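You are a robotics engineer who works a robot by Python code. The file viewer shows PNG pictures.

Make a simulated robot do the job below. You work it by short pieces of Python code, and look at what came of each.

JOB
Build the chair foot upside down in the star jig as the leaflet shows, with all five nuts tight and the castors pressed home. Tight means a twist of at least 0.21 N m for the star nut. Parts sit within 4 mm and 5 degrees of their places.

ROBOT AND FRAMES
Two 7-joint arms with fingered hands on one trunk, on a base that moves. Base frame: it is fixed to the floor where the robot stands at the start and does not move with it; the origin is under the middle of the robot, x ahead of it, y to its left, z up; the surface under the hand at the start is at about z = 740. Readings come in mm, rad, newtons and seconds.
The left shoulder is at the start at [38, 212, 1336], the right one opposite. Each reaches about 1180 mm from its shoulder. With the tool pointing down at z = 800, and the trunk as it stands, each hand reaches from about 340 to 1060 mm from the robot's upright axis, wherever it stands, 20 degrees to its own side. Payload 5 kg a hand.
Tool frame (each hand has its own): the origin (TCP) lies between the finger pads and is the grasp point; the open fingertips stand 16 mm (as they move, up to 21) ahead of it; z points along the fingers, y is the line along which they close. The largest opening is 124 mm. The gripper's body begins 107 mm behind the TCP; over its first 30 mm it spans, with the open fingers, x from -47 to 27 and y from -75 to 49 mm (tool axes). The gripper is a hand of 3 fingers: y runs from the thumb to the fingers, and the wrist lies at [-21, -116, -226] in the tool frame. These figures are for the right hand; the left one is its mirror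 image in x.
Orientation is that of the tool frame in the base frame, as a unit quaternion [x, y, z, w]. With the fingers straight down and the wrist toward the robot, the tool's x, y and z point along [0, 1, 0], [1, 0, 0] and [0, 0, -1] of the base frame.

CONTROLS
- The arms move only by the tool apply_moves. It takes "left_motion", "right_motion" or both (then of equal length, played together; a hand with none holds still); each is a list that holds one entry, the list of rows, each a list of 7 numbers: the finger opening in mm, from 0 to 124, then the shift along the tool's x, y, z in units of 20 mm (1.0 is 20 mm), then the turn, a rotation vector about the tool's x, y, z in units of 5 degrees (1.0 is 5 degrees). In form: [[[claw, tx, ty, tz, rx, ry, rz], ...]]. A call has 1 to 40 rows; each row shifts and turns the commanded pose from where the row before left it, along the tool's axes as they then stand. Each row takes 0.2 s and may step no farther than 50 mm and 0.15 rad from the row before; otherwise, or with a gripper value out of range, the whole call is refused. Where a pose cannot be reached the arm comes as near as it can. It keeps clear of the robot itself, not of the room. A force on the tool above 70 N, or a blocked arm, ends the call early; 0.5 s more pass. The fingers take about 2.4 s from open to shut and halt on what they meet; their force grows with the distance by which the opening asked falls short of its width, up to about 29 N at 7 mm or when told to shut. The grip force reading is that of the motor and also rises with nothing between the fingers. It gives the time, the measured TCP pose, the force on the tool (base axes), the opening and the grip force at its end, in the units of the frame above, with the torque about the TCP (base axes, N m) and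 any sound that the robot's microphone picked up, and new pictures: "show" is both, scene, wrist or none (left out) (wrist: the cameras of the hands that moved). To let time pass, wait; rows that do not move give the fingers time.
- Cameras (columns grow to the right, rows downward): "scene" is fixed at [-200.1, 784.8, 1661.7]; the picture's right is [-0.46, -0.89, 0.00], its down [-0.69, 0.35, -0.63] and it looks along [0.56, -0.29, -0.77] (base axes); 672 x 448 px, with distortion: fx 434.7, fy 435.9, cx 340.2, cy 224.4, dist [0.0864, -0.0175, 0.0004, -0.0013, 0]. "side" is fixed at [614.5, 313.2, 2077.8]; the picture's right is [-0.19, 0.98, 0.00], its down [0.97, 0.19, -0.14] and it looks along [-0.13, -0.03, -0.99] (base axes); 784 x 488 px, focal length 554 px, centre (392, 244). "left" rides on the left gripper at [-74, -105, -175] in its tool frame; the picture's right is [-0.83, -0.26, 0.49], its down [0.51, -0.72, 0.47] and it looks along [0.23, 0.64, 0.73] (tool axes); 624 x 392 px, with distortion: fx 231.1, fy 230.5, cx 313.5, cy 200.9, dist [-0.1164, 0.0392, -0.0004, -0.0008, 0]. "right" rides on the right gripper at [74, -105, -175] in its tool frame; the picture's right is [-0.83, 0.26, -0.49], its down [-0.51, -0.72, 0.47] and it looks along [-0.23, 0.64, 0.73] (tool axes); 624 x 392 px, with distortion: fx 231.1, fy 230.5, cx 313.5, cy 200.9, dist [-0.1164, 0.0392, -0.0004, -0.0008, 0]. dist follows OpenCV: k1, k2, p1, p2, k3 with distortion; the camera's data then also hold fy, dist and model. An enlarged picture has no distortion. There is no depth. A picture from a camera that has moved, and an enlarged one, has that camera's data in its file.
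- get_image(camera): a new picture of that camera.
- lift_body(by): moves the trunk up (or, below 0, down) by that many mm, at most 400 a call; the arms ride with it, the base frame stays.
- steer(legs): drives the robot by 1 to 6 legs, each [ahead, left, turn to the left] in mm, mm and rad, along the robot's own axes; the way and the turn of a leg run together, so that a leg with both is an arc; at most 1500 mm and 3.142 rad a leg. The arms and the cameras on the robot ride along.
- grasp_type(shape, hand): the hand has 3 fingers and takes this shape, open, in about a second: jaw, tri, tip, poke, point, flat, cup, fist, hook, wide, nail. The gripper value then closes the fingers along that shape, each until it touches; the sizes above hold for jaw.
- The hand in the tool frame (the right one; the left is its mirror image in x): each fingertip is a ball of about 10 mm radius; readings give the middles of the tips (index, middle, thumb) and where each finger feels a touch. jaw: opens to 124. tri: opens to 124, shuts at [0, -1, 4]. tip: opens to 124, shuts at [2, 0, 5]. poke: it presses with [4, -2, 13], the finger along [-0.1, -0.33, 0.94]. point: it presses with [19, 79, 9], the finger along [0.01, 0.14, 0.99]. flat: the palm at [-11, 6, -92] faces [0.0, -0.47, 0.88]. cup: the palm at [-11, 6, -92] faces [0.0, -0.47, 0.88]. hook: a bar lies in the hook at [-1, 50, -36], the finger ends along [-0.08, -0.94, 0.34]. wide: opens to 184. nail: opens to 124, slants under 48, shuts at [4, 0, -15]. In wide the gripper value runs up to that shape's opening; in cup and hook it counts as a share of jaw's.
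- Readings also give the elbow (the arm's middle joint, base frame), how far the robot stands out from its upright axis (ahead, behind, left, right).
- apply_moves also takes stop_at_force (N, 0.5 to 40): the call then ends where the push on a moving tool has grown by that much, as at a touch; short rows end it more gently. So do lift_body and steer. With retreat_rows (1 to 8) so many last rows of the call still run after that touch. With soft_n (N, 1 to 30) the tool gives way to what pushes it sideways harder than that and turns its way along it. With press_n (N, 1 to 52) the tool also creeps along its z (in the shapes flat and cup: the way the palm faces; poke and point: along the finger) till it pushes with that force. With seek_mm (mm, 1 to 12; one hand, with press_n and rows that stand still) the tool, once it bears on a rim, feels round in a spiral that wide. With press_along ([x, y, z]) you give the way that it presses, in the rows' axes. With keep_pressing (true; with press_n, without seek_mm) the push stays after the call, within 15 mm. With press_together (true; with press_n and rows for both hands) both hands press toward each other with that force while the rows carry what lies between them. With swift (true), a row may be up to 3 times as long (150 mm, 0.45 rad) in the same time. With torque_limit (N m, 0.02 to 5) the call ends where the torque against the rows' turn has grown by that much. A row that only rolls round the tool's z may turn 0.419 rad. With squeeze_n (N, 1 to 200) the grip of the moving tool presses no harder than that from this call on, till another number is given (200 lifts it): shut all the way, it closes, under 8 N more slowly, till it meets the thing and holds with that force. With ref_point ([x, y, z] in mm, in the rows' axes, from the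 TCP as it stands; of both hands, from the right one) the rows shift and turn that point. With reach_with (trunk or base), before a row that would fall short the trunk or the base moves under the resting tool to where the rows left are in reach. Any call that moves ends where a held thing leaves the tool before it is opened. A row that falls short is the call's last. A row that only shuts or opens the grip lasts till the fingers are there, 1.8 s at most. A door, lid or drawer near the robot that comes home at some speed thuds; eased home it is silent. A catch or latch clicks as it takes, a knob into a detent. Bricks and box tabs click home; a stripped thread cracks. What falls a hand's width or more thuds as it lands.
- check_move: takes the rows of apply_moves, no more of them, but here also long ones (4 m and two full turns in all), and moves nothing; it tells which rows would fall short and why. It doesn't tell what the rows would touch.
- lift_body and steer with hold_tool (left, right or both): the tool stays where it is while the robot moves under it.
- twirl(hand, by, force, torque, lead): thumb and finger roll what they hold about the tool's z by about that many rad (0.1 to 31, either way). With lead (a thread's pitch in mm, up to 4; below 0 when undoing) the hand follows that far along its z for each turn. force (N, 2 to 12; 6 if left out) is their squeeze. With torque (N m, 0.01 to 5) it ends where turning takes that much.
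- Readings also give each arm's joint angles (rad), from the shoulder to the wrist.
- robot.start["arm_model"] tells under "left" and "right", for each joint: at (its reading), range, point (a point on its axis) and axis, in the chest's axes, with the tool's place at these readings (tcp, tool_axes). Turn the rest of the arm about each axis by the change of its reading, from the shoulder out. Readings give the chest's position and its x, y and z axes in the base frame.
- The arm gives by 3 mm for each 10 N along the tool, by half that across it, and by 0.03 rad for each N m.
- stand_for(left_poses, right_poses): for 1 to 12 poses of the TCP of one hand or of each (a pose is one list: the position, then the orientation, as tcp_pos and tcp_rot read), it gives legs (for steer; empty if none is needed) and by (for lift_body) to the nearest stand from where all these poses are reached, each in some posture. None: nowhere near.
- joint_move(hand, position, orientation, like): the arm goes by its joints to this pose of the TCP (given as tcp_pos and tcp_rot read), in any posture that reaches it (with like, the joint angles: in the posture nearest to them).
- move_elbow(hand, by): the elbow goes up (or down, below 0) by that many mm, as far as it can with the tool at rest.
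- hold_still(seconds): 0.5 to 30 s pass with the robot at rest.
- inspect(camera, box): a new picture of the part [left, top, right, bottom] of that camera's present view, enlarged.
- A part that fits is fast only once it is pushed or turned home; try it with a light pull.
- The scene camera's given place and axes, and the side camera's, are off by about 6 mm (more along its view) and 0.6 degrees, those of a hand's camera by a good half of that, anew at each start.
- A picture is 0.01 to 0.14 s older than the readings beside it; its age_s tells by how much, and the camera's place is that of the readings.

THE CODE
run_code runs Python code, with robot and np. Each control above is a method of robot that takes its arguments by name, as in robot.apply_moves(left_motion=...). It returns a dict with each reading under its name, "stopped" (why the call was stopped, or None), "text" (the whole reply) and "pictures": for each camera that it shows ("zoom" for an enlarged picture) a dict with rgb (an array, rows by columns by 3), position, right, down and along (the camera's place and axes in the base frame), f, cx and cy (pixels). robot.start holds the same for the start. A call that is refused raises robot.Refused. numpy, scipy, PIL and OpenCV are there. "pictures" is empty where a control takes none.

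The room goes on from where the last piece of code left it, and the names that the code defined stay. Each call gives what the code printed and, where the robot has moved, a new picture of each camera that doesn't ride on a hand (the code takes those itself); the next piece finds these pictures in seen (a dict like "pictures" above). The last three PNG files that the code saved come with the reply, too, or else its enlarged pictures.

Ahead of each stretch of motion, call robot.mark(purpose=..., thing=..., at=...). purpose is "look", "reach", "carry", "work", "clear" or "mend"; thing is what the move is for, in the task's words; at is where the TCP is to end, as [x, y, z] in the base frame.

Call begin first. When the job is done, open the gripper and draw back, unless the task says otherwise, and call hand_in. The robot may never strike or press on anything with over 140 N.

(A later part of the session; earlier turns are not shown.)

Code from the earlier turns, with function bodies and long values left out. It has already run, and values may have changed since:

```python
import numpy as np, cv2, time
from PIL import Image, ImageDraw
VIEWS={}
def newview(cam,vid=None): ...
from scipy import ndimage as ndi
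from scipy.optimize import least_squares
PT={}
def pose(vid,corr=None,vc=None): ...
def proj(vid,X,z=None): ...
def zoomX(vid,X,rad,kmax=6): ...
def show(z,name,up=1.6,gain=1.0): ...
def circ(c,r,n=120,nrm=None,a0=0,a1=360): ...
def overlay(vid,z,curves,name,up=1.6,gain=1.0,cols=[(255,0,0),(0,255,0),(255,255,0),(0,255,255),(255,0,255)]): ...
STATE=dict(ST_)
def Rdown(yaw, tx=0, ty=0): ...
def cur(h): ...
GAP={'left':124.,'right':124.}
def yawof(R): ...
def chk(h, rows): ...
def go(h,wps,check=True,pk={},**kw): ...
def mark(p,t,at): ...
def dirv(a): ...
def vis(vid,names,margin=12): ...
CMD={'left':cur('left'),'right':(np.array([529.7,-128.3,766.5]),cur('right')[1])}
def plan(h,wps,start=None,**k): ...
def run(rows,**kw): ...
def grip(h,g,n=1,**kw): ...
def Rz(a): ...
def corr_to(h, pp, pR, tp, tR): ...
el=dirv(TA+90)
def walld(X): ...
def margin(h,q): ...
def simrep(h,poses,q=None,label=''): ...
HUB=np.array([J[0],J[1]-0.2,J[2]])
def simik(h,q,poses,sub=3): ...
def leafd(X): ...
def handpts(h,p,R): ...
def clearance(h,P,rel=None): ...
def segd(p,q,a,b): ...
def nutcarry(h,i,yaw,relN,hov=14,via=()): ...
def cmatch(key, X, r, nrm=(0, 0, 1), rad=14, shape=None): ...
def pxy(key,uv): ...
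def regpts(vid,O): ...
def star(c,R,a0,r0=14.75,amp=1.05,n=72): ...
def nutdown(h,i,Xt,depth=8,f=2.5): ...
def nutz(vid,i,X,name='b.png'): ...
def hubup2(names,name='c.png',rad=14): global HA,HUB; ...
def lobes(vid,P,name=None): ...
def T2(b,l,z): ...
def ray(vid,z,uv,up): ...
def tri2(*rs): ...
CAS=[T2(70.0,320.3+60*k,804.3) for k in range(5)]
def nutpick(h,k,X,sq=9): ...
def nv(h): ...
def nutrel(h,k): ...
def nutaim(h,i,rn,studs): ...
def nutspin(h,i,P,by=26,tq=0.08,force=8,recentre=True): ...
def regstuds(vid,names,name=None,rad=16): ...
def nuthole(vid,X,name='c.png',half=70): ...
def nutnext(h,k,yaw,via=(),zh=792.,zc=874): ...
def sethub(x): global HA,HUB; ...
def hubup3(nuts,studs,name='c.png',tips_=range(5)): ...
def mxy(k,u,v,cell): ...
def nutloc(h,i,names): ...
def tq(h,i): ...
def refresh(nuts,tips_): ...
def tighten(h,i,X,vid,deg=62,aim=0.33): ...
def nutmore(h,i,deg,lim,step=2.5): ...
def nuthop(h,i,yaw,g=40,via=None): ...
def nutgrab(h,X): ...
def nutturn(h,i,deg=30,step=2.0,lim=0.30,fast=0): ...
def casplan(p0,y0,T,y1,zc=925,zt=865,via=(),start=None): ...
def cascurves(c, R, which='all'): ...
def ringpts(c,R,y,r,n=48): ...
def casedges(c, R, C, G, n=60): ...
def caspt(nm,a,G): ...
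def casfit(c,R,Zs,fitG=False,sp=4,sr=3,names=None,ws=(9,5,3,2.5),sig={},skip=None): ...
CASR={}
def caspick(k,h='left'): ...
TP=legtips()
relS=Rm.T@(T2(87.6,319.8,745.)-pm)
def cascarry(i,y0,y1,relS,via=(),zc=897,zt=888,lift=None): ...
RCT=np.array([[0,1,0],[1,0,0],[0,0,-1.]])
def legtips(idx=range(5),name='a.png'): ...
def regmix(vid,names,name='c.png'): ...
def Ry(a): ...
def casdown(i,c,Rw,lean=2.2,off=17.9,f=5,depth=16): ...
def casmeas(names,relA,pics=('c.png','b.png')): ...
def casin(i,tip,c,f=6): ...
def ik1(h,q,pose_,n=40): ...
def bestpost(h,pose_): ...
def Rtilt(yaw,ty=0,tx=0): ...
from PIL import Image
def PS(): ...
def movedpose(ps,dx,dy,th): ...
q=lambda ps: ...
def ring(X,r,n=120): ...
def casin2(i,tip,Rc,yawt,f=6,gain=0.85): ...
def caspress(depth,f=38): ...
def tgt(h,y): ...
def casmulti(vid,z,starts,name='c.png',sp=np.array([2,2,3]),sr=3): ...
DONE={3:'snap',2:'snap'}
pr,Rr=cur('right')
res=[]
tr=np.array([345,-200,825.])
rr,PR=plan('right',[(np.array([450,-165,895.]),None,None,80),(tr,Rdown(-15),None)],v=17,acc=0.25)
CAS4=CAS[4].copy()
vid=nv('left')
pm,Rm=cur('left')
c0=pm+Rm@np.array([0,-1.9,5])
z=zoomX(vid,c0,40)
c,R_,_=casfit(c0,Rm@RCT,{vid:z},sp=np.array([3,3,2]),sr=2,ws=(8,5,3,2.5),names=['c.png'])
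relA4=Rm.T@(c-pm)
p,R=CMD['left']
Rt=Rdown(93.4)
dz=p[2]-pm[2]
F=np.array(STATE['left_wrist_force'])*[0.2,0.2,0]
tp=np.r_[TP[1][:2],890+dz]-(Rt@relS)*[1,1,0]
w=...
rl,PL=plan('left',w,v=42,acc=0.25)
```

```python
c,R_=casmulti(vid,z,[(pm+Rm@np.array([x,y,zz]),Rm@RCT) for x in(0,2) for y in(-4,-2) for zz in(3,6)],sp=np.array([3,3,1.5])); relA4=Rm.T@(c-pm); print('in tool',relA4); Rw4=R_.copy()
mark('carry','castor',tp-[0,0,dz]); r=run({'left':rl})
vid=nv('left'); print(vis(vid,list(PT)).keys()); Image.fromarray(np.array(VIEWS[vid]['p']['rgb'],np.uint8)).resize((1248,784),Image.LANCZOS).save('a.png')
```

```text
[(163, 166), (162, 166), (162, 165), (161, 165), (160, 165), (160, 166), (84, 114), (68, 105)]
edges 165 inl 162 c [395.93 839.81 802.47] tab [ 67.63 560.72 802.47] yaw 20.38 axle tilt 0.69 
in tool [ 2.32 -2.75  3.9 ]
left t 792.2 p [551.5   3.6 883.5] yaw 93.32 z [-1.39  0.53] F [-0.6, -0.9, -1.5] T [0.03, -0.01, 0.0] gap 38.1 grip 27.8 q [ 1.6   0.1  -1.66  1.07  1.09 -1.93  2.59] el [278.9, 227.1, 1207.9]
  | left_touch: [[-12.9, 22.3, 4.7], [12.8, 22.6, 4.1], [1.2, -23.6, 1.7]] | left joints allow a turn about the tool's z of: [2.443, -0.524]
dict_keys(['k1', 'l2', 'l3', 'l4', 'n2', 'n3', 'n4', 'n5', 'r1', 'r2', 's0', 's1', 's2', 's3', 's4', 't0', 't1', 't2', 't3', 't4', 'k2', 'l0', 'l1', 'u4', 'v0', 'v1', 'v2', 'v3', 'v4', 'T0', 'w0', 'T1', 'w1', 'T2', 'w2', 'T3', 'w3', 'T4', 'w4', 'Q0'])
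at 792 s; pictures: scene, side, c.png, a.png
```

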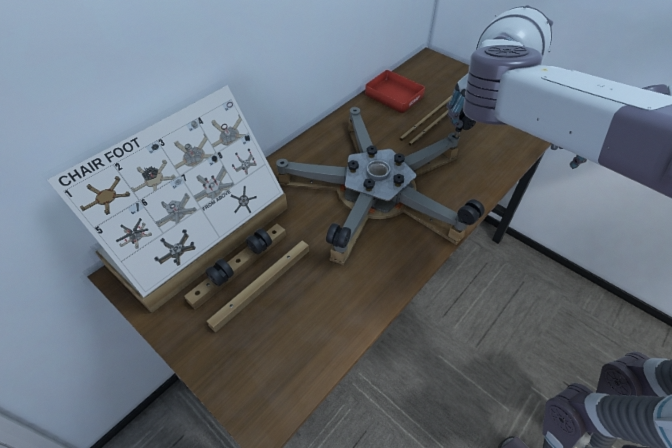

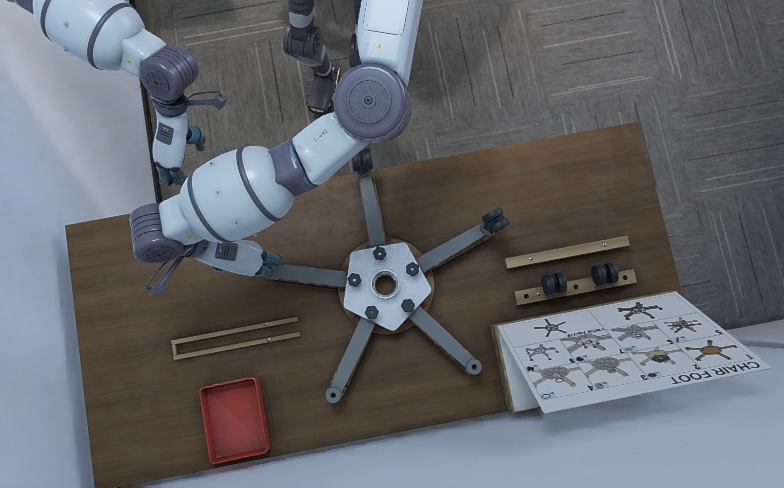

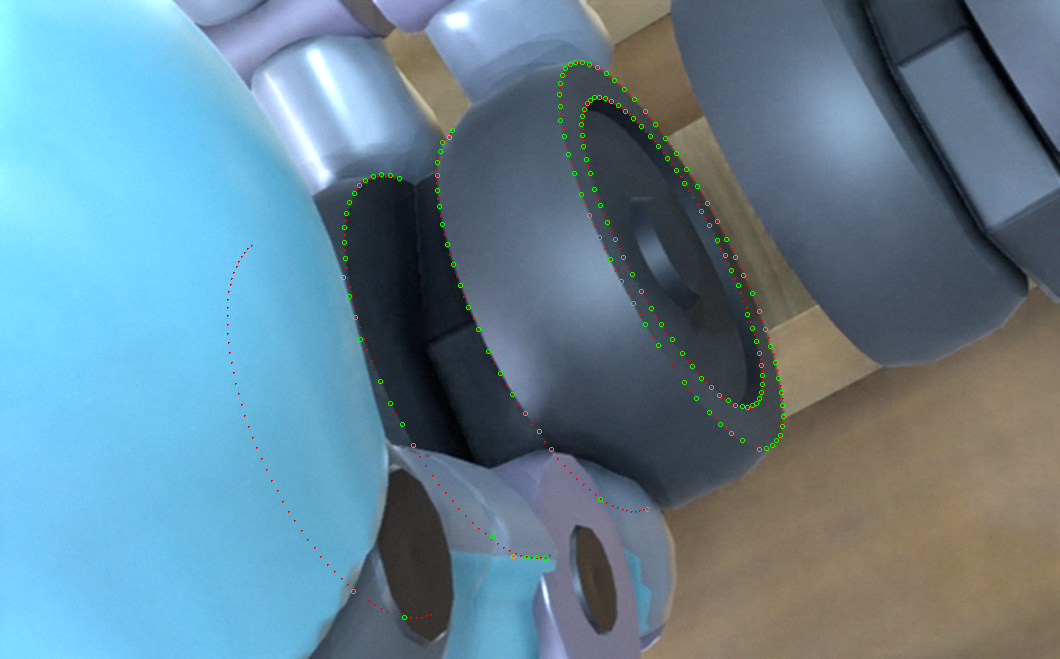

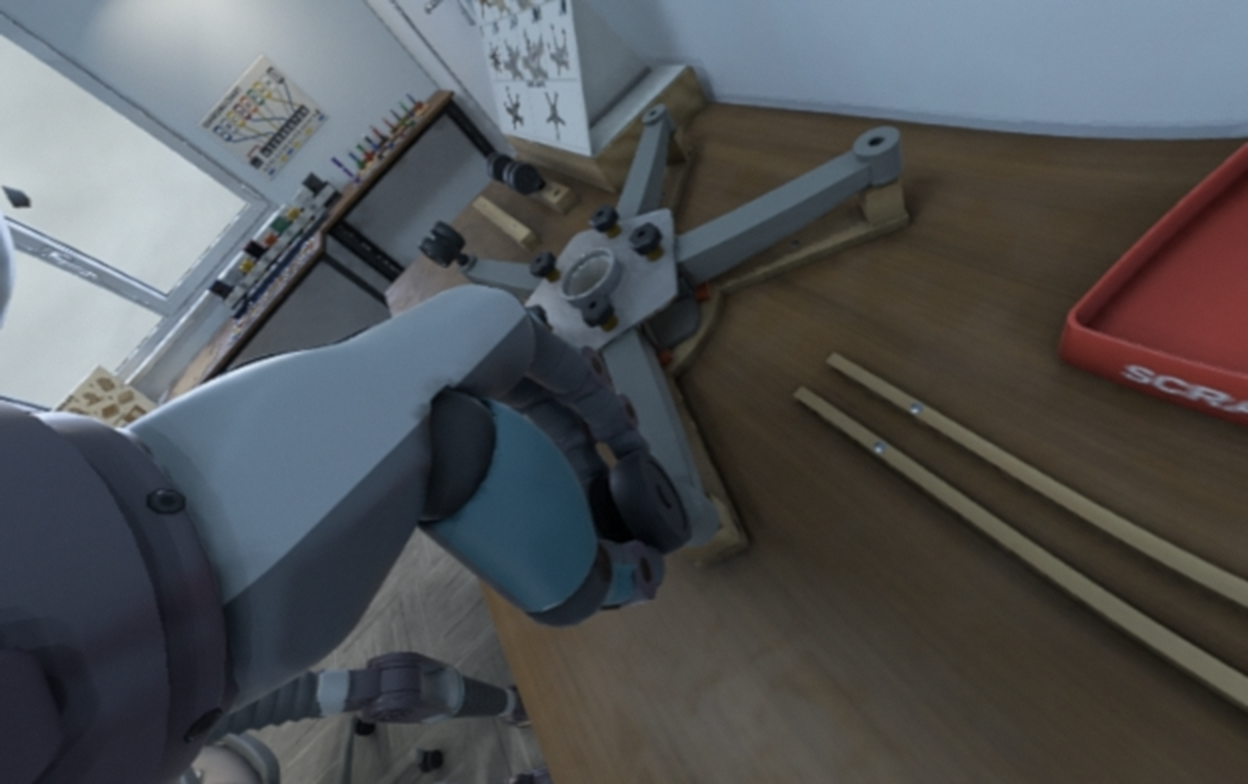

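```python
vid,c,R_=casmeas(['T0','T4','w0','w1','w3','w4','s3','r1','r2'],np.array([1.,-2,4]),pics=('c.png','d.png'))
newview('scene'); vr=nv('right'); print(vis(vr,['T1','T0','r1','r2','w1']))
yaw=np.degrees(np.arctan2(R_[1,0],R_[0,0])); tip=c+17.9*dirv(yaw)+cur('left')[1][:,2]*57; print(tip-TP[1])
z=zoomX('scene',TP[1]+[0,0,25],55); overlay('scene',z,[circ(TP[1],16.2),circ(TP[1],5.7),tip[None]],'a.png',1.5,1.6)
try:
    zr=zoomX(vr,TP[1]+[0,0,25],55); overlay(vr,zr,[circ(TP[1],16.2),circ(TP[1],5.7),tip[None]],'b.png',1.5,1.6)
except Exception as e: print(e)
```

```text
registered L181 9 [ 1.62 -2.72 -0.81  0.05  1.03 -1.01] res 8.1
edges 125 inl 98 c [551.31   0.46 879.42] tab [ -93.66 -277.51  879.42] yaw 94.52 axle tilt 0.86 
in tool [ 0.27 -3.17  4.05]
{'T1': array([145.83,  26.74]), 'r1': array([177.4 ,  37.62]), 'r2': array([177.07,  25.93])}
[-7.74 -3.73  5.24]
at 792 s; pictures: c.png, a.png, b.png
```

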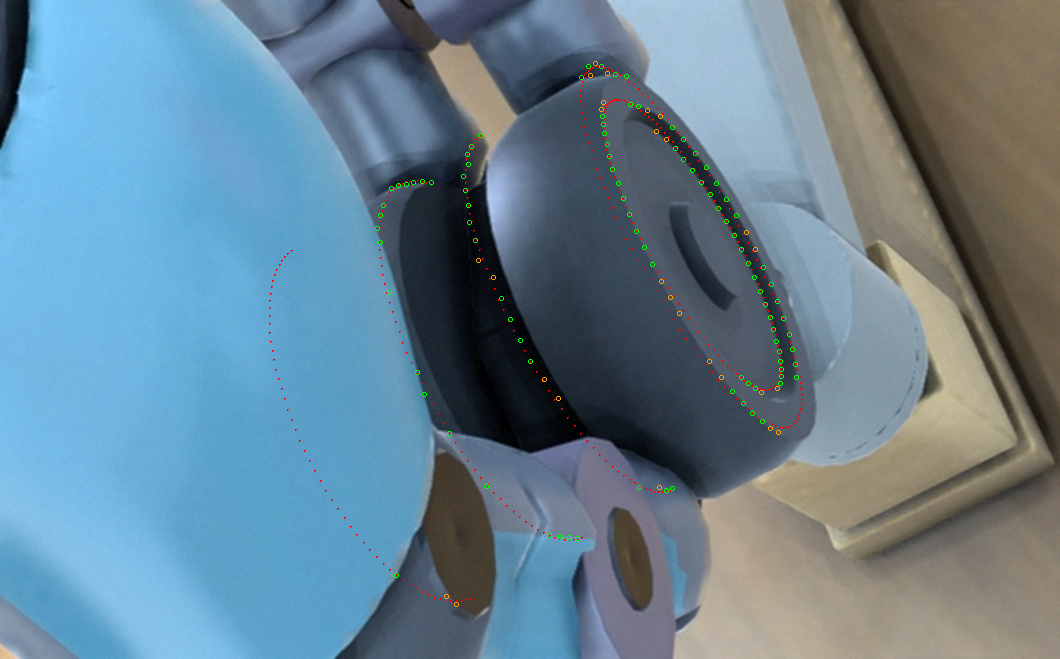

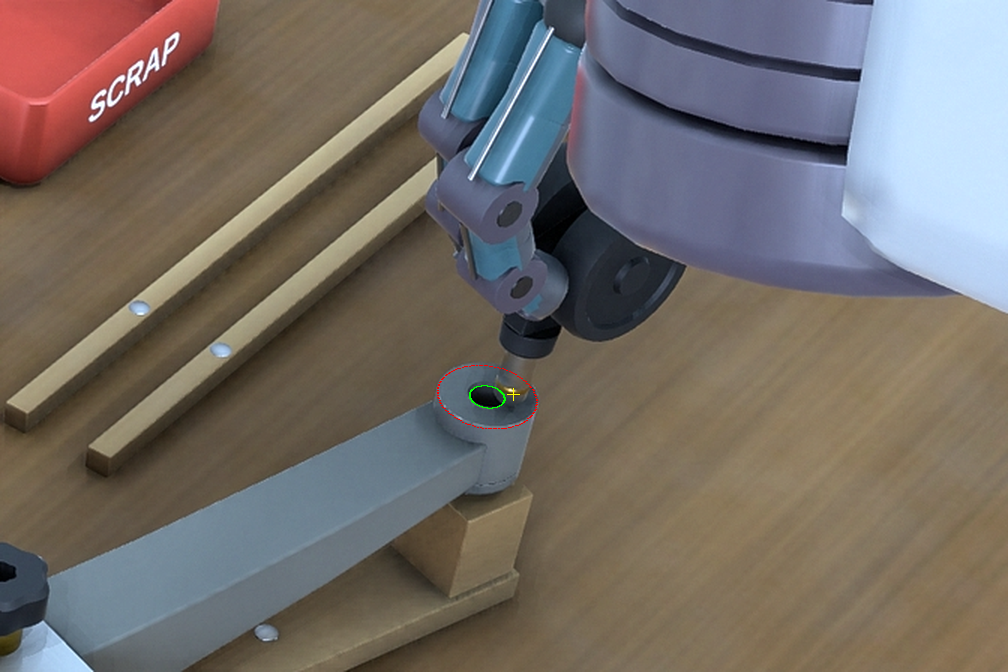

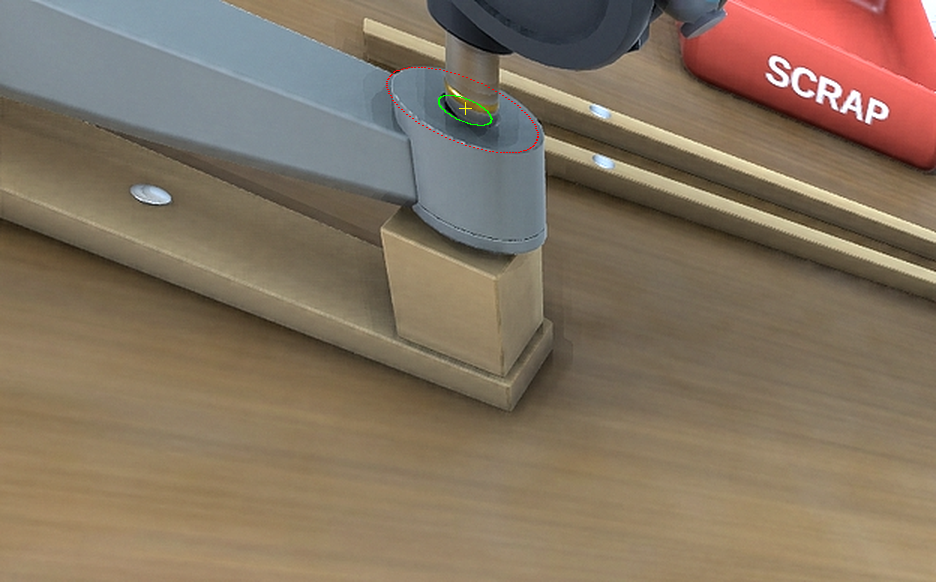

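```python
z=zoomX(vid,c,36); c,R_=casmulti(vid,z,[(c+cur('left')[1]@np.array([x,y,zz]),Rz(93.4)) for x in(-2,0) for y in(0,1.5) for zz in(0,2)],sp=np.array([3,3,1.5])); print(cur('left')[1].T@(c-cur('left')[0]))
Xm=TP[1]+[-5,-3,15]
zs=zoomX('scene',Xm,26); overlay('scene',zs,[circ(TP[1],16.2)],'a.png',1.5,1.8)
zr=zoomX(vr,Xm,26); overlay(vr,zr,[circ(TP[1],16.2)],'b.png',1.5,1.5)
```

```text
[(149, 164), (149, 165), (148, 164), (126, 150), (125, 152), (120, 144), (116, 140), (107, 129)]
edges 163 inl 150 c [552.07   0.54 876.71] tab [ -92.92 -277.71  876.71] yaw 92.89 axle tilt 0.86 
[-0.56 -3.16  6.74]
at 792 s; pictures: c.png, a.png, b.png
```

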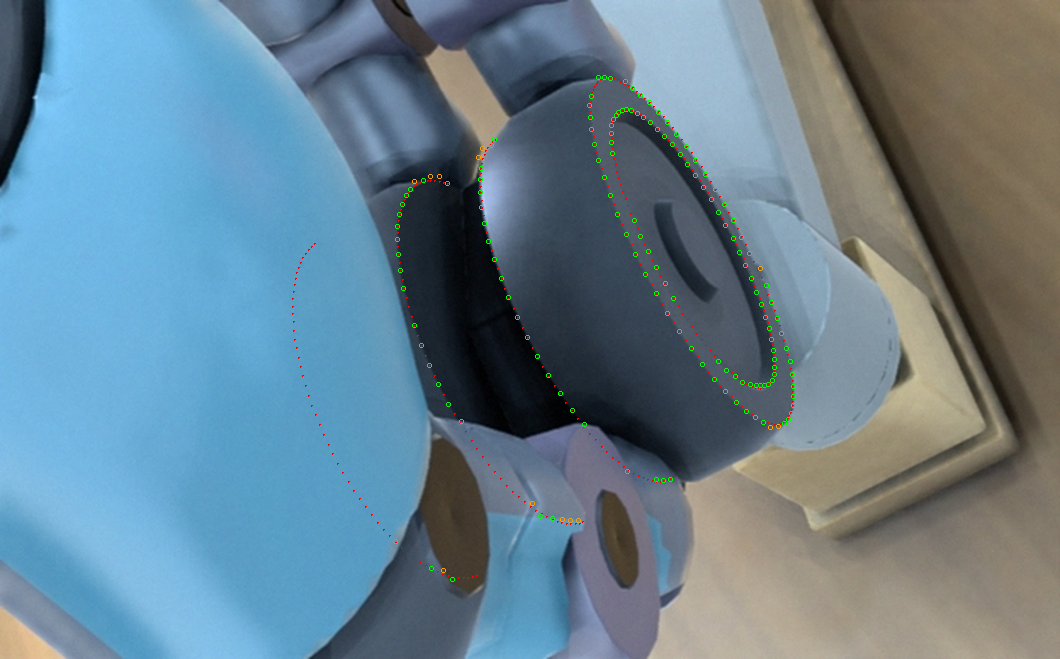

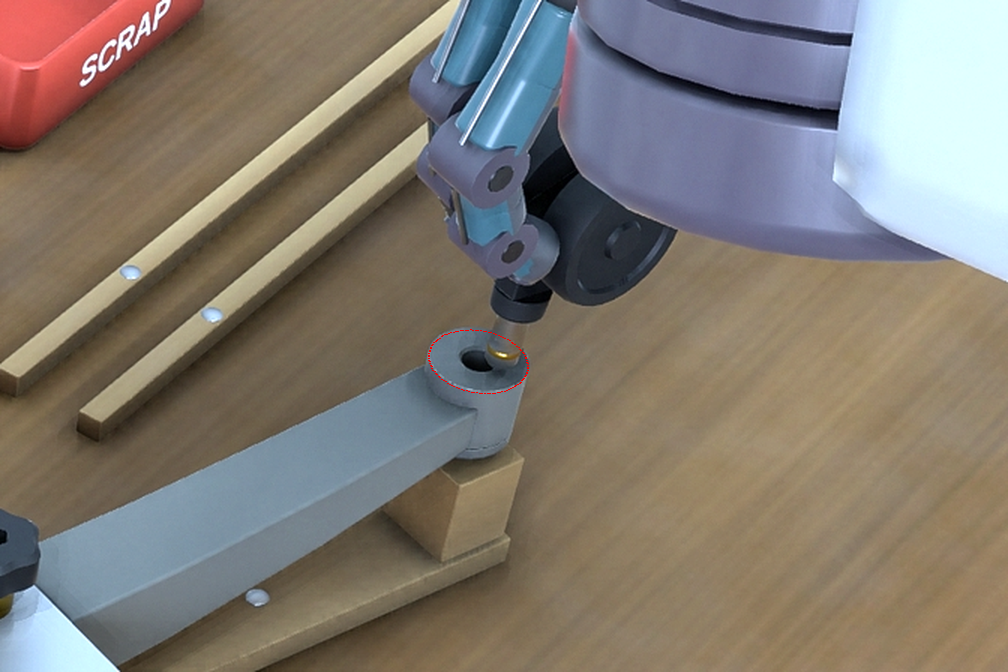

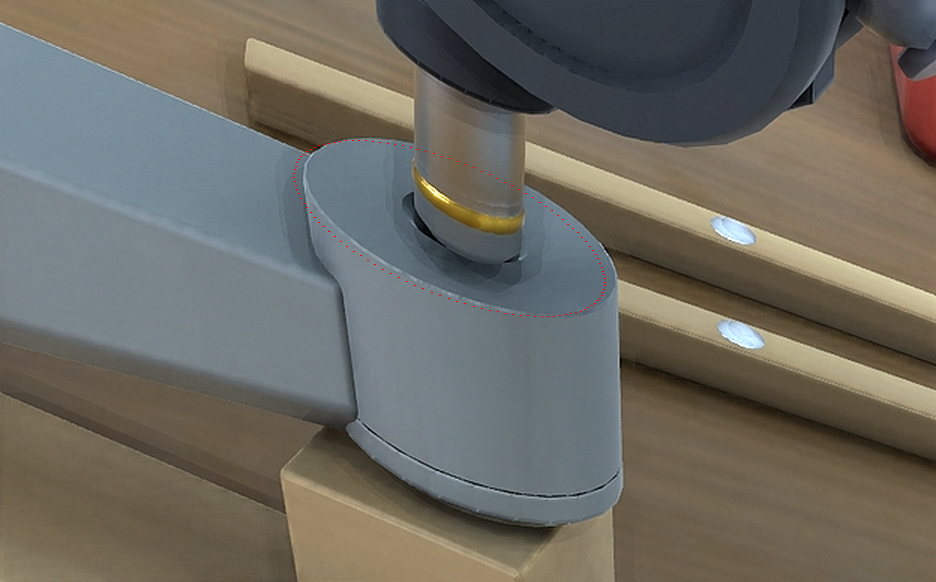

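```python
def gray(z): return cv2.GaussianBlur(z['rgb'].astype(np.float32),(0,0),0.7)
def bossshift(v,z,i,rad=14):
    g=gray(z).mean(2); gx,gy=cv2.Sobel(g,cv2.CV_32F,1,0),cv2.Sobel(g,cv2.CV_32F,0,1)
    U=proj(v,circ(TP[i],16.2,91)[:-1],z)-0.5; T=np.roll(U,-1,0)-np.roll(U,1,0); N=np.c_[T[:,1],-T[:,0]]; N/=np.linalg.norm(N,axis=1)[:,None]
    def sc(d):
        V=(U+d).T[::-1]; return np.sqrt(np.minimum(np.abs(ndi.map_coordinates(gx,V,order=1)*N[:,0]+ndi.map_coordinates(gy,V,order=1)*N[:,1]),120)).mean()
    d=max([np.array([a,b],float) for a in range(-rad,rad+1) for b in range(-rad,rad+1)],key=sc)
    return max([d+[a,b] for a in np.arange(-1,1.01,.25) for b in np.arange(-1,1.01,.25)],key=sc)
SH={'scene':bossshift('scene',zs,1),vr:bossshift(vr,zr,1)}; print(SH)
def stemsil(v,tip,ax,r,hs):
    C=pose(v)[1]; n=np.cross(ax,C-tip); n/=np.linalg.norm(n); return [np.array([tip+ax*h+s*r*n for h in hs]) for s in(1,-1)]
def stemfit(tip,ax,ZZ,SH,hs=np.arange(7,17.1,0.5),r=5.5,names=None):
    x=np.zeros(5); t0,a0=tip.copy(),ax.copy()
    def un(x): a=a0+np.r_[np.radians(x[2:4]),0]; a/=np.linalg.norm(a); return t0+np.r_[x[:2],0]-(a-a0)*12,a,r+x[4]
    for wmm in(1.8,0.9,0.6):
        t,a,rr=un(x); E=[]
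        for v,z in ZZ.items():
            G=gray(z); sc=np.linalg.norm(pose(v)[1]-t)/z['f']
            for k,S in enumerate(stemsil(v,t,a,rr,hs)):
                U=proj(v,S,z)+SH[v]; tt=U[-1]-U[0]; tt/=np.linalg.norm(tt); nn=np.array([tt[1],-tt[0]]); s=np.arange(-wmm/sc-1,wmm/sc+1.01,0.2)
                for j,u in enumerate(U):
                    pr=np.array([ndi.map_coordinates(G[...,ch],((u-0.5)[:,None]+nn[:,None]*s)[::-1],order=1) for ch in range(3)]); g=np.linalg.norm(np.gradient(pr,axis=1),axis=0)*5; g[:3]=0; g[-3:]=0; jj=g.argmax()
                    if g[jj]>3: E.append((v,k,j,u+nn*s[jj],nn,sc))
        def res(x):
            t,a,rr=un(x); Pj={v:[proj(v,S,z)+SH[v] for S in stemsil(v,t,a,rr,hs)] for v,z in ZZ.items()}
            return np.r_[[(Pj[e[0]][e[1]][e[2]]-e[3])@e[4]*e[5]/0.1 for e in E],x[:2]/3,x[2:4]/3,x[4]/0.3]
        s_=least_squares(res,x,loss='cauchy',f_scale=1.5); x=s_.x
    t,a,rr=un(x); print('stem edges',len(E),'inl',(np.abs(s_.fun[:len(E)])<1.5).sum(),'r %.2f'%rr,'lean deg (top toward x,y)',np.degrees(a[:2]))
    if names:
        for (v,z),nm in zip(ZZ.items(),names):
            u0=proj(v,t+a*10,z)[0]; sc=np.linalg.norm(pose(v)[1]-t)/z['f']; hw=int(26/sc); box=[int(u0[0])-hw,int(u0[1])-hw]; k=600/(2*hw)
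            im=Image.fromarray(np.clip(z['rgb']*1.6,0,255).astype(np.uint8)).crop((box[0],box[1],box[0]+2*hw,box[1]+2*hw)).resize((600,600),Image.LANCZOS); d=ImageDraw.Draw(im)
            for S in stemsil(v,t,a,rr,np.arange(0,22.1,1))+[circ(t+a*h,rr,40,a) for h in(0,5)]+[circ(t+a*22,8.5,40,a)]:
                for u,w_ in (proj(v,S,z)+SH[v]-box)*k: d.point([(u,w_),(u+1,w_)],fill=(255,0,0))
            im.save(nm)
    return t,a
tipS,axS=stemfit(TP[1]+[-6.5,-4.6,3.5],np.array([0.01,-0.04,1.]),{'scene':zs,vr:zr},SH,names=['a.png','b.png']); print(tipS-TP[1],'rel axle',Rz(92.9).T@(tipS-c))
```

```text
{'scene': array([-0.5, -2. ]), 'R182': array([ 7.75, -2.  ])}
stem edges 84 inl 57 r 5.43 lean deg (top toward x,y) [ 3.19 -3.17]
[-7.08 -3.44  3.54] rel axle [ 18.7    1.95 -55.98]
at 792 s; pictures: a.png, b.png
```

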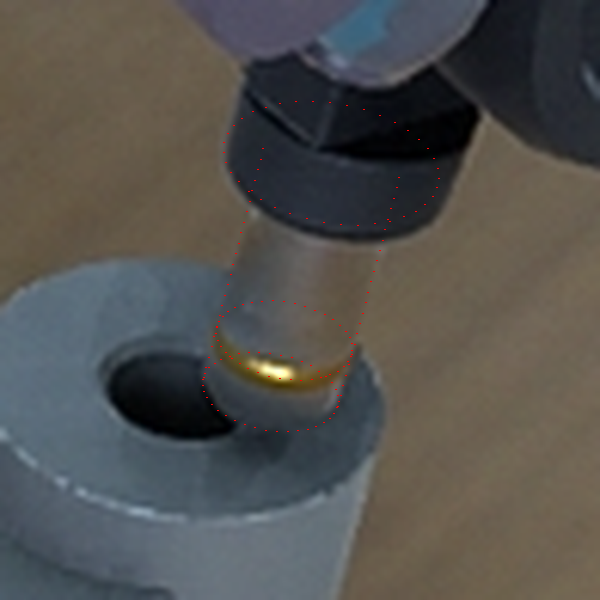

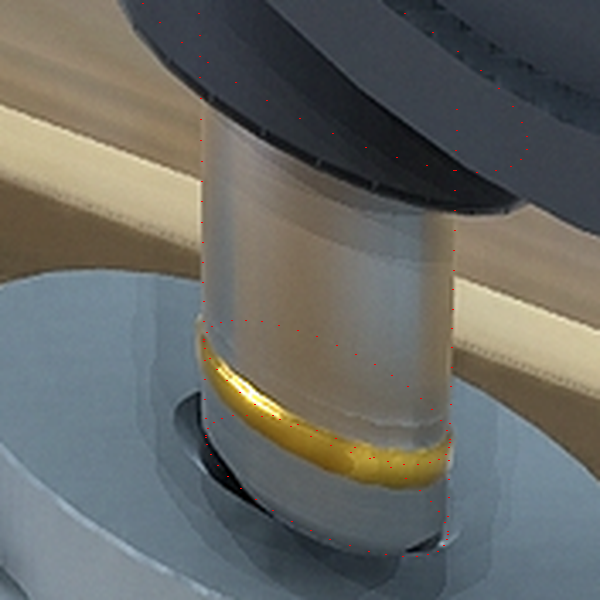

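```python
def Rfrom(ax,yaw):
    zc_=np.array(ax,float)/np.linalg.norm(ax); xc=dirv(yaw); xx=xc-(xc@zc_)*zc_; xx/=np.linalg.norm(xx); return np.c_[xx,np.cross(zc_,xx),zc_]
Rc=Rfrom([np.radians(1.4),np.radians(-4.7),1],92.9); pm,Rm=cur('left'); rt=Rm.T@(tipS-pm); rc=Rm.T@Rc
a,Ra=corr_to('left',tipS,Rc,TP[1]+[0,0,3.5],Rz(93.6)); mark('carry','castor',pm+TP[1]-tipS-[0,0,20])
r=go('left',[(a,Ra,None)],pk=dict(v=6,acc=0.5,w=0.04))
pm,Rm=cur('left'); t0=pm+Rm@rt; a0=(Rm@rc)[:,2]; print('by reading',t0-TP[1],np.degrees(a0[:2]))
newview('scene'); vr=nv('right'); Xm=TP[1]+[0,0,12]; zs=zoomX('scene',Xm,26); zr=zoomX(vr,Xm,26); SH={'scene':bossshift('scene',zs,1),vr:bossshift(vr,zr,1)}; print(SH)
tipS,axS=stemfit(t0,a0,{'scene':zs,vr:zr},SH,names=['a.png','b.png']); print(tipS-TP[1])
```

```text
left t 793.4 p [558.3  12.3 884.7] yaw 94.03 z [-0.08 -4.24] F [-0.3, 0.4, -0.4] T [-0.04, 0.04, 0.0] gap 38.1 grip 27.9 q [ 1.6   0.16 -1.64  1.12  1.11 -1.87  2.61] el [281.6, 252.2, 1212.9]
  | left_touch: [[-12.7, 23.7, 4.3], [13.4, 23.4, 3.5], [1.2, -24.3, 1.8]] | left joints allow a turn about the tool's z of: [2.269, -0.524]
by reading [ 0.98 -0.03  3.63] [0.14 0.09]
{'scene': array([-0.75, -2.25]), 'R183': array([ 9.25, -1.25])}
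stem edges 82 inl 40 r 5.29 lean deg (top toward x,y) [-0.12 -1.51]
[-0.34  0.12  3.63]
at 793 s; pictures: scene, side, a.png, b.png
```

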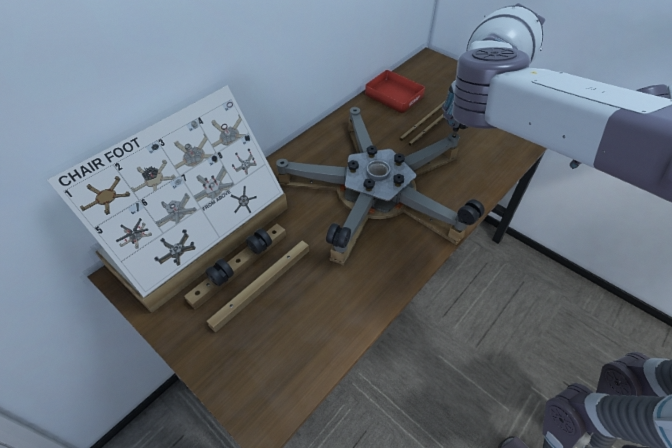

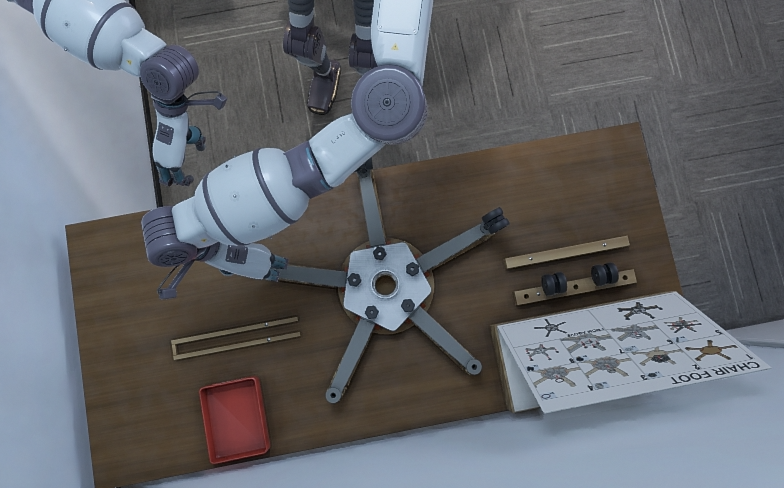

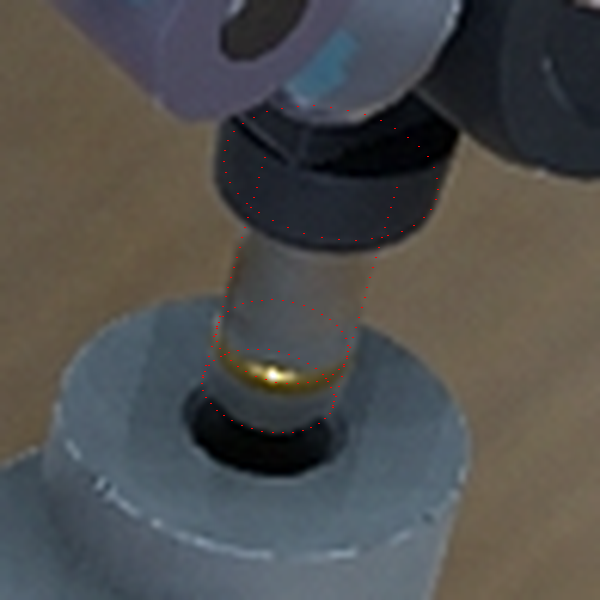

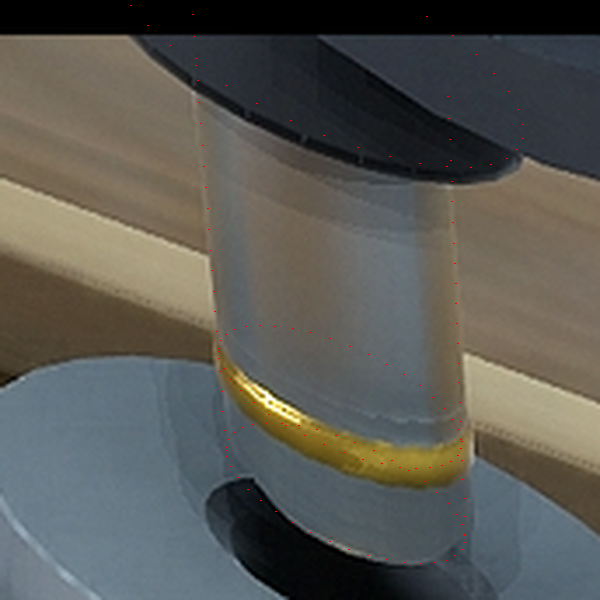

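```python
STATE.pop('heard',None); pm,Rm=cur('left'); rt=Rm.T@(tipS-pm)
a,Ra=corr_to('left',tipS,Rfrom([0,np.radians(-0.6),1],93.6),TP[1]+[0,0,1.5],Rz(93.6)); mark('work','castor',pm-[0,0,25])
r=go('left',[(a,Ra,None,1),(a-[0,0,27],Ra,None)],pk=dict(v=3.5,acc=0.7),stop_at_force=9)
pm,Rm=cur('left'); print(r.get('heard'),'tip by reading',pm+Rm@rt-TP[1],STATE['left_fingertips'])
newview('scene'); vr=nv('right'); zs=zoomX('scene',Xm,26); zr=zoomX(vr,Xm,26); show(zs,'a.png',1.5,1.8); show(zr,'b.png',1.5,1.5)
```

```text
STOPPED: stopped in row 9 (left hand): the force on the tool changed by as much as was asked; the commanded pose now lies on the row's line, as far along as the tool got
left t 796.0 p [558.1  12.4 860.7] yaw 94.03 z [ 0.05 -4.81] F [0.0, 2.5, 0.6] T [0.09, 0.06, 0.05] gap 34.6 grip 27.4 q [ 1.57  0.15 -1.64  1.1   1.09 -1.84  2.61] el [276.0, 250.4, 1199.1]
  | left_touch: [[-12.8, 21.5, 5.4], [11.8, 21.7, 3.1], [-0.3, -24.0, 3.0]] | left joints allow a turn about the tool's z of: [2.269, -0.698] | heard: snap | stopped in row 9 (left hand): the force on the tool changed by as much as was asked; the commanded pose now lies on the row's line, as far along as the tool got
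snap tip by reading [ -0.4   -0.42 -20.48] [[-13.1, 27.0, 5.1], [11.7, 28.5, 5.1], [1.6, -28.6, 2.9]]
at 796 s; pictures: scene, side, a.png, b.png
```

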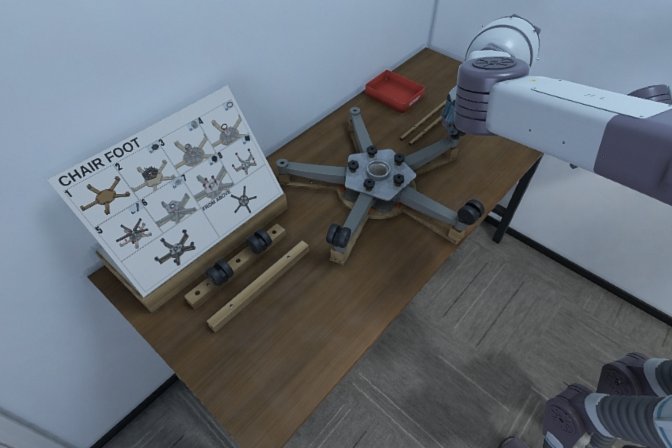

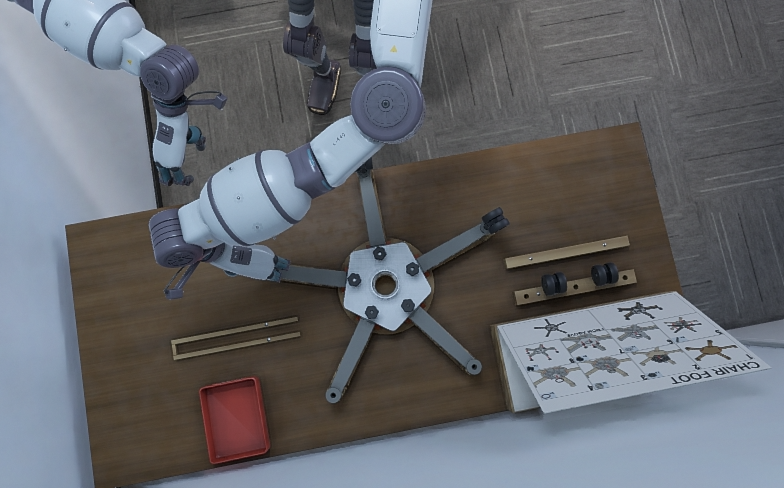

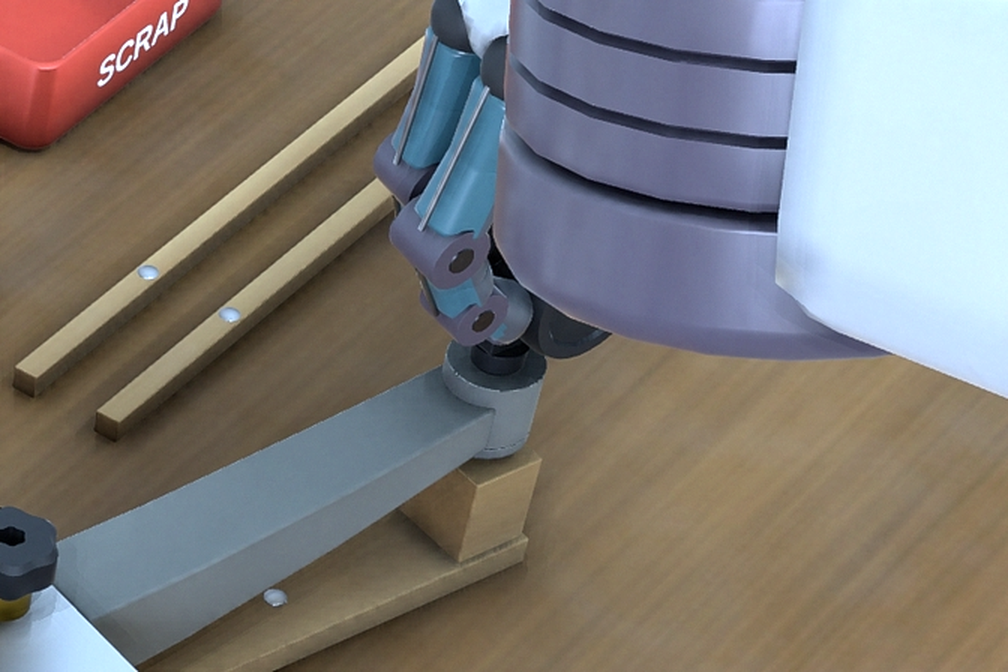

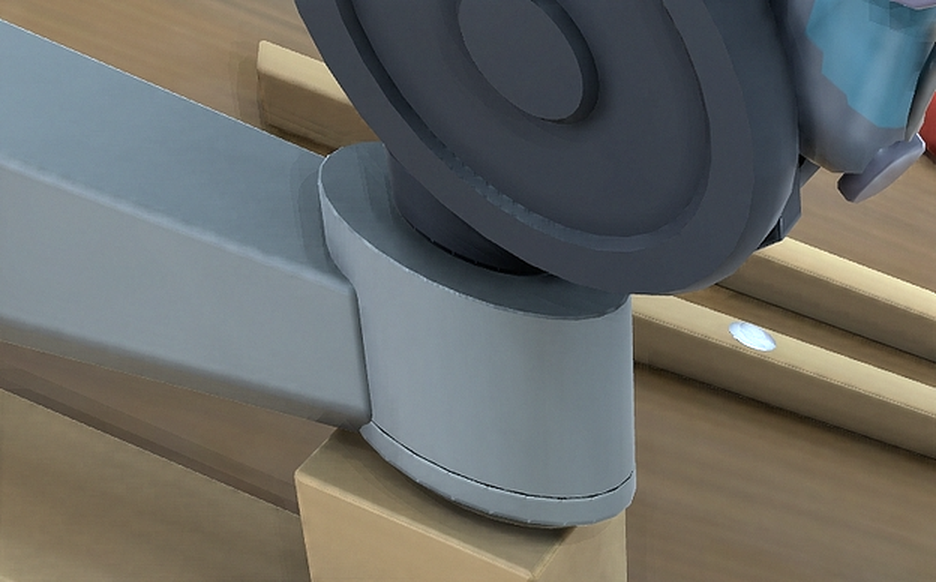

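```python
DONE[1]='snap'
RC_rack=Rfrom(np.array([0,0,1.])-np.radians(3.8)*dirv(21.4),21.4)
def placepose(Rg,ca,i,yawc,h):
    # tool pose that holds the castor (gripped with tool attitude Rg, axle at ca in the tool) upright, tip h above hole i
    Rrel=Rg.T@RC_rack; Rt=Rz(yawc)@Rrel.T; axle=TP[i]+[0,0,h]-Rz(yawc)@np.array([14,0,-57.]); return axle-Rt@ca,Rt
def sph(p,R):
    return min((round(leafd(X)-r),j) for j,(X,r) in enumerate(handpts('left',p,R)))
ca=np.array([0,0,5.5])
for ty in (0,4,8,12):
    Rg=Rtilt(111.4,ty); pg=CAS[3]-Rg@ca; p4,R4=placepose(Rg,ca,4,237.8,-21)
    print(ty,'rack',sph(pg,Rg),'T4',sph(p4,R4),sph(p4+[0,0,40],R4),[round(leafd(X)-r) for X,r in handpts('left',p4,R4)],'yaw',round(yawof(R4),1),bestpost('left',(pg,Rg))[0].round(2),bestpost('left',(p4,R4))[0].round(2))
for ty in (0,4,8):
    Rg=Rtilt(-68.6,ty); pg=CAS[1]-Rg@ca; p0_,R0_=placepose(Rg,ca,0,165.8,-21)
    print(ty,'rack',sph(pg,Rg),'T0',[ (d,round(bestpost('left',(p0_-[d,0,0],R0_))[0],2)) for d in (0,60,100,140,180,222)],round(bestpost('left',(pg,Rg))[0],2))
```

```text
0 rack (38, 0) T4 (7, 1) (8, 1) [76, 7, 23, 14, 61, 127] yaw -32.2 0.68 0.51
4 rack (36, 0) T4 (9, 1) (9, 1) [77, 9, 27, 23, 72, 134] yaw -32.2 0.65 0.64
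8 rack (34, 0) T4 (10, 1) (11, 1) [78, 10, 32, 32, 82, 139] yaw -32.2 0.62 0.74
12 rack (20, 5) T4 (11, 1) (12, 1) [80, 11, 36, 41, 92, 144] yaw -32.2 0.6 0.82
0 rack (38, 0) T0 [(0, -9), (60, np.float64(0.37)), (100, np.float64(0.63)), (140, np.float64(0.59)), (180, np.float64(0.55)), (222, np.float64(0.52))] 0.54
4 rack (40, 0) T0 [(0, -9), (60, -9), (100, np.float64(0.59)), (140, np.float64(0.57)), (180, np.float64(0.54)), (222, np.float64(0.5))] 0.67
8 rack (42, 0) T0 [(0, -9), (60, -9), (100, np.float64(0.48)), (140, np.float64(0.54)), (180, np.float64(0.52)), (222, np.float64(0.49))] 0.77
at 796 s; pictures: none, as the robot has not moved
```

```python
Rg=Rtilt(111.4,8); p,R=CMD['left']; pm,Rm=cur('left'); dz=p[2]-pm[2]; print(p-pm)
hov=CAS[3]+[-1,-0.7,0]-Rg@ca-Rg[:,2]*46
wl=[(p+[0,0,25],None,None,10),(p+[0,0,62],None,None,30),(np.r_[(0.5*p+0.5*hov)[:2]+[20,0],930],Rtilt(100,4),58,80),(np.r_[hov[:2]-50*el[:2],915],Rg,58,40),(hov,Rg,58)]
GAP0=GAP['left']; GAP['left']=62.; rl,PL=plan('left',wl,v=42,acc=0.25); GAP['left']=GAP0
print(len(rl),chk('left',rl),clearance('left',PL)); q=simrep('left',PL)
print(np.array([np.r_[q_[0],yawof(q_[1])] for q_ in PL]).round(0)[[0,1,2,3,4,-5,-4,-3,-2,-1]])
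```

```text
[0. 0. 0.]
24 every row is in reach (53, 'leaflet', 5, 23)
 side wall: elbow 855 wrist 442; back wall wrist 273; elbow zmin 1205; joint margin 0.08 (j6); err 0.0 end q [ 1.55  1.03 -1.7   0.95  1.1  -1.5   1.94] elbow [  77.  606. 1250.]
[[558.  12. 871.  94.]
 [558.  12. 892.  94.]
 [557.  21. 919.  94.]
 [552.  62. 924.  95.]
 [547. 103. 924.  95.]
 [450. 713. 915. 110.]
 [440. 749. 899. 111.]
 [433. 768. 876. 111.]
 [429. 780. 860. 111.]
 [426. 786. 852. 111.]]
at 796 s; pictures: scene, side
```

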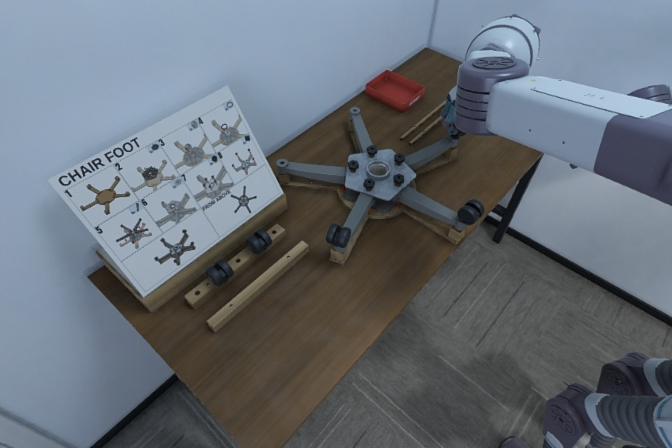

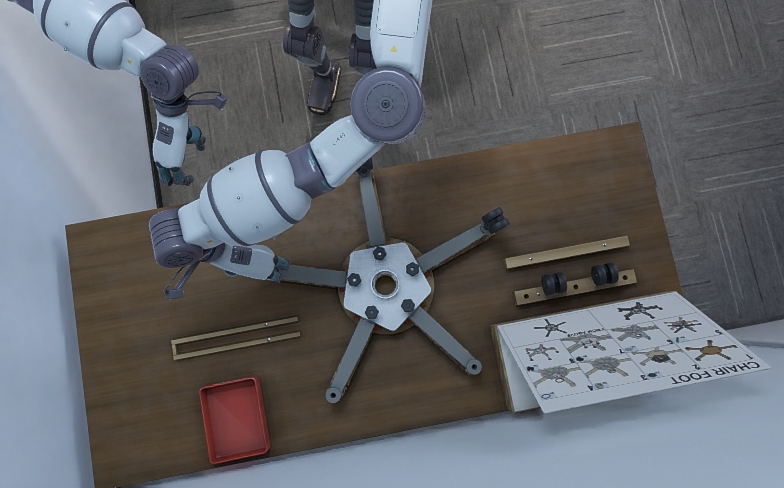

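```python
mark('clear','castor',p+[0,0,60]); r=grip('left',62,1)
if STATE['left_finger_gap']>55:
    mark('reach','castor',hov); rl,PL=plan('left',wl,v=42,acc=0.25); r=run({'left':rl})
    vid=nv('left'); z=zoomX(vid,CAS[3],44); c,R_=casmulti(vid,z,[(CAS[3]+[x,y,0],CASR[3]) for x in(-2.5,0) for y in(-2,0.5)],sp=np.array([4,4,0.8]),sr=2); print(c-CAS[3],cur('left')[1].T@(c-cur('left')[0]))
```

```text
left t 797.6 p [557.9  13.  859.4] yaw 93.91 z [ 0.05 -4.93] F [0.0, 0.0, -1.1] T [-0.04, -0.01, 0.03] gap 62.6 grip 0.0 q [ 1.57  0.16 -1.64  1.1   1.09 -1.83  2.61] el [272.1, 253.0, 1199.0]
  | left_mean force: [-0.16, 0.98, 0.74] | right_mean force: [0.07, -0.1, 0.02] | left joints allow a turn about the tool's z of: [2.269, -0.698]
left t 802.9 p [427.8 787.7 849. ] yaw 111.15 z [-7.33 -3.11] F [0.3, 0.8, -1.1] T [0.0, 0.01, 0.0] gap 59.2 grip 0.1 q [ 1.56  1.03 -1.73  0.93  1.11 -1.49  1.93] el [78.7, 601.5, 1251.0]
  | left joints allow a turn about the tool's z of: [2.618, -0.524]
[(144, 149), (144, 149), (69, 90), (61, 93)]
edges 150 inl 145 c [422.75 783.91 801.17] tab [ 72.23 498.9  801.17] yaw 21.45 axle tilt -0.57 
[ 2.05 -0.46  0.27] [-0.62 -1.49 48.21]
at 803 s; pictures: scene, side, c.png
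```

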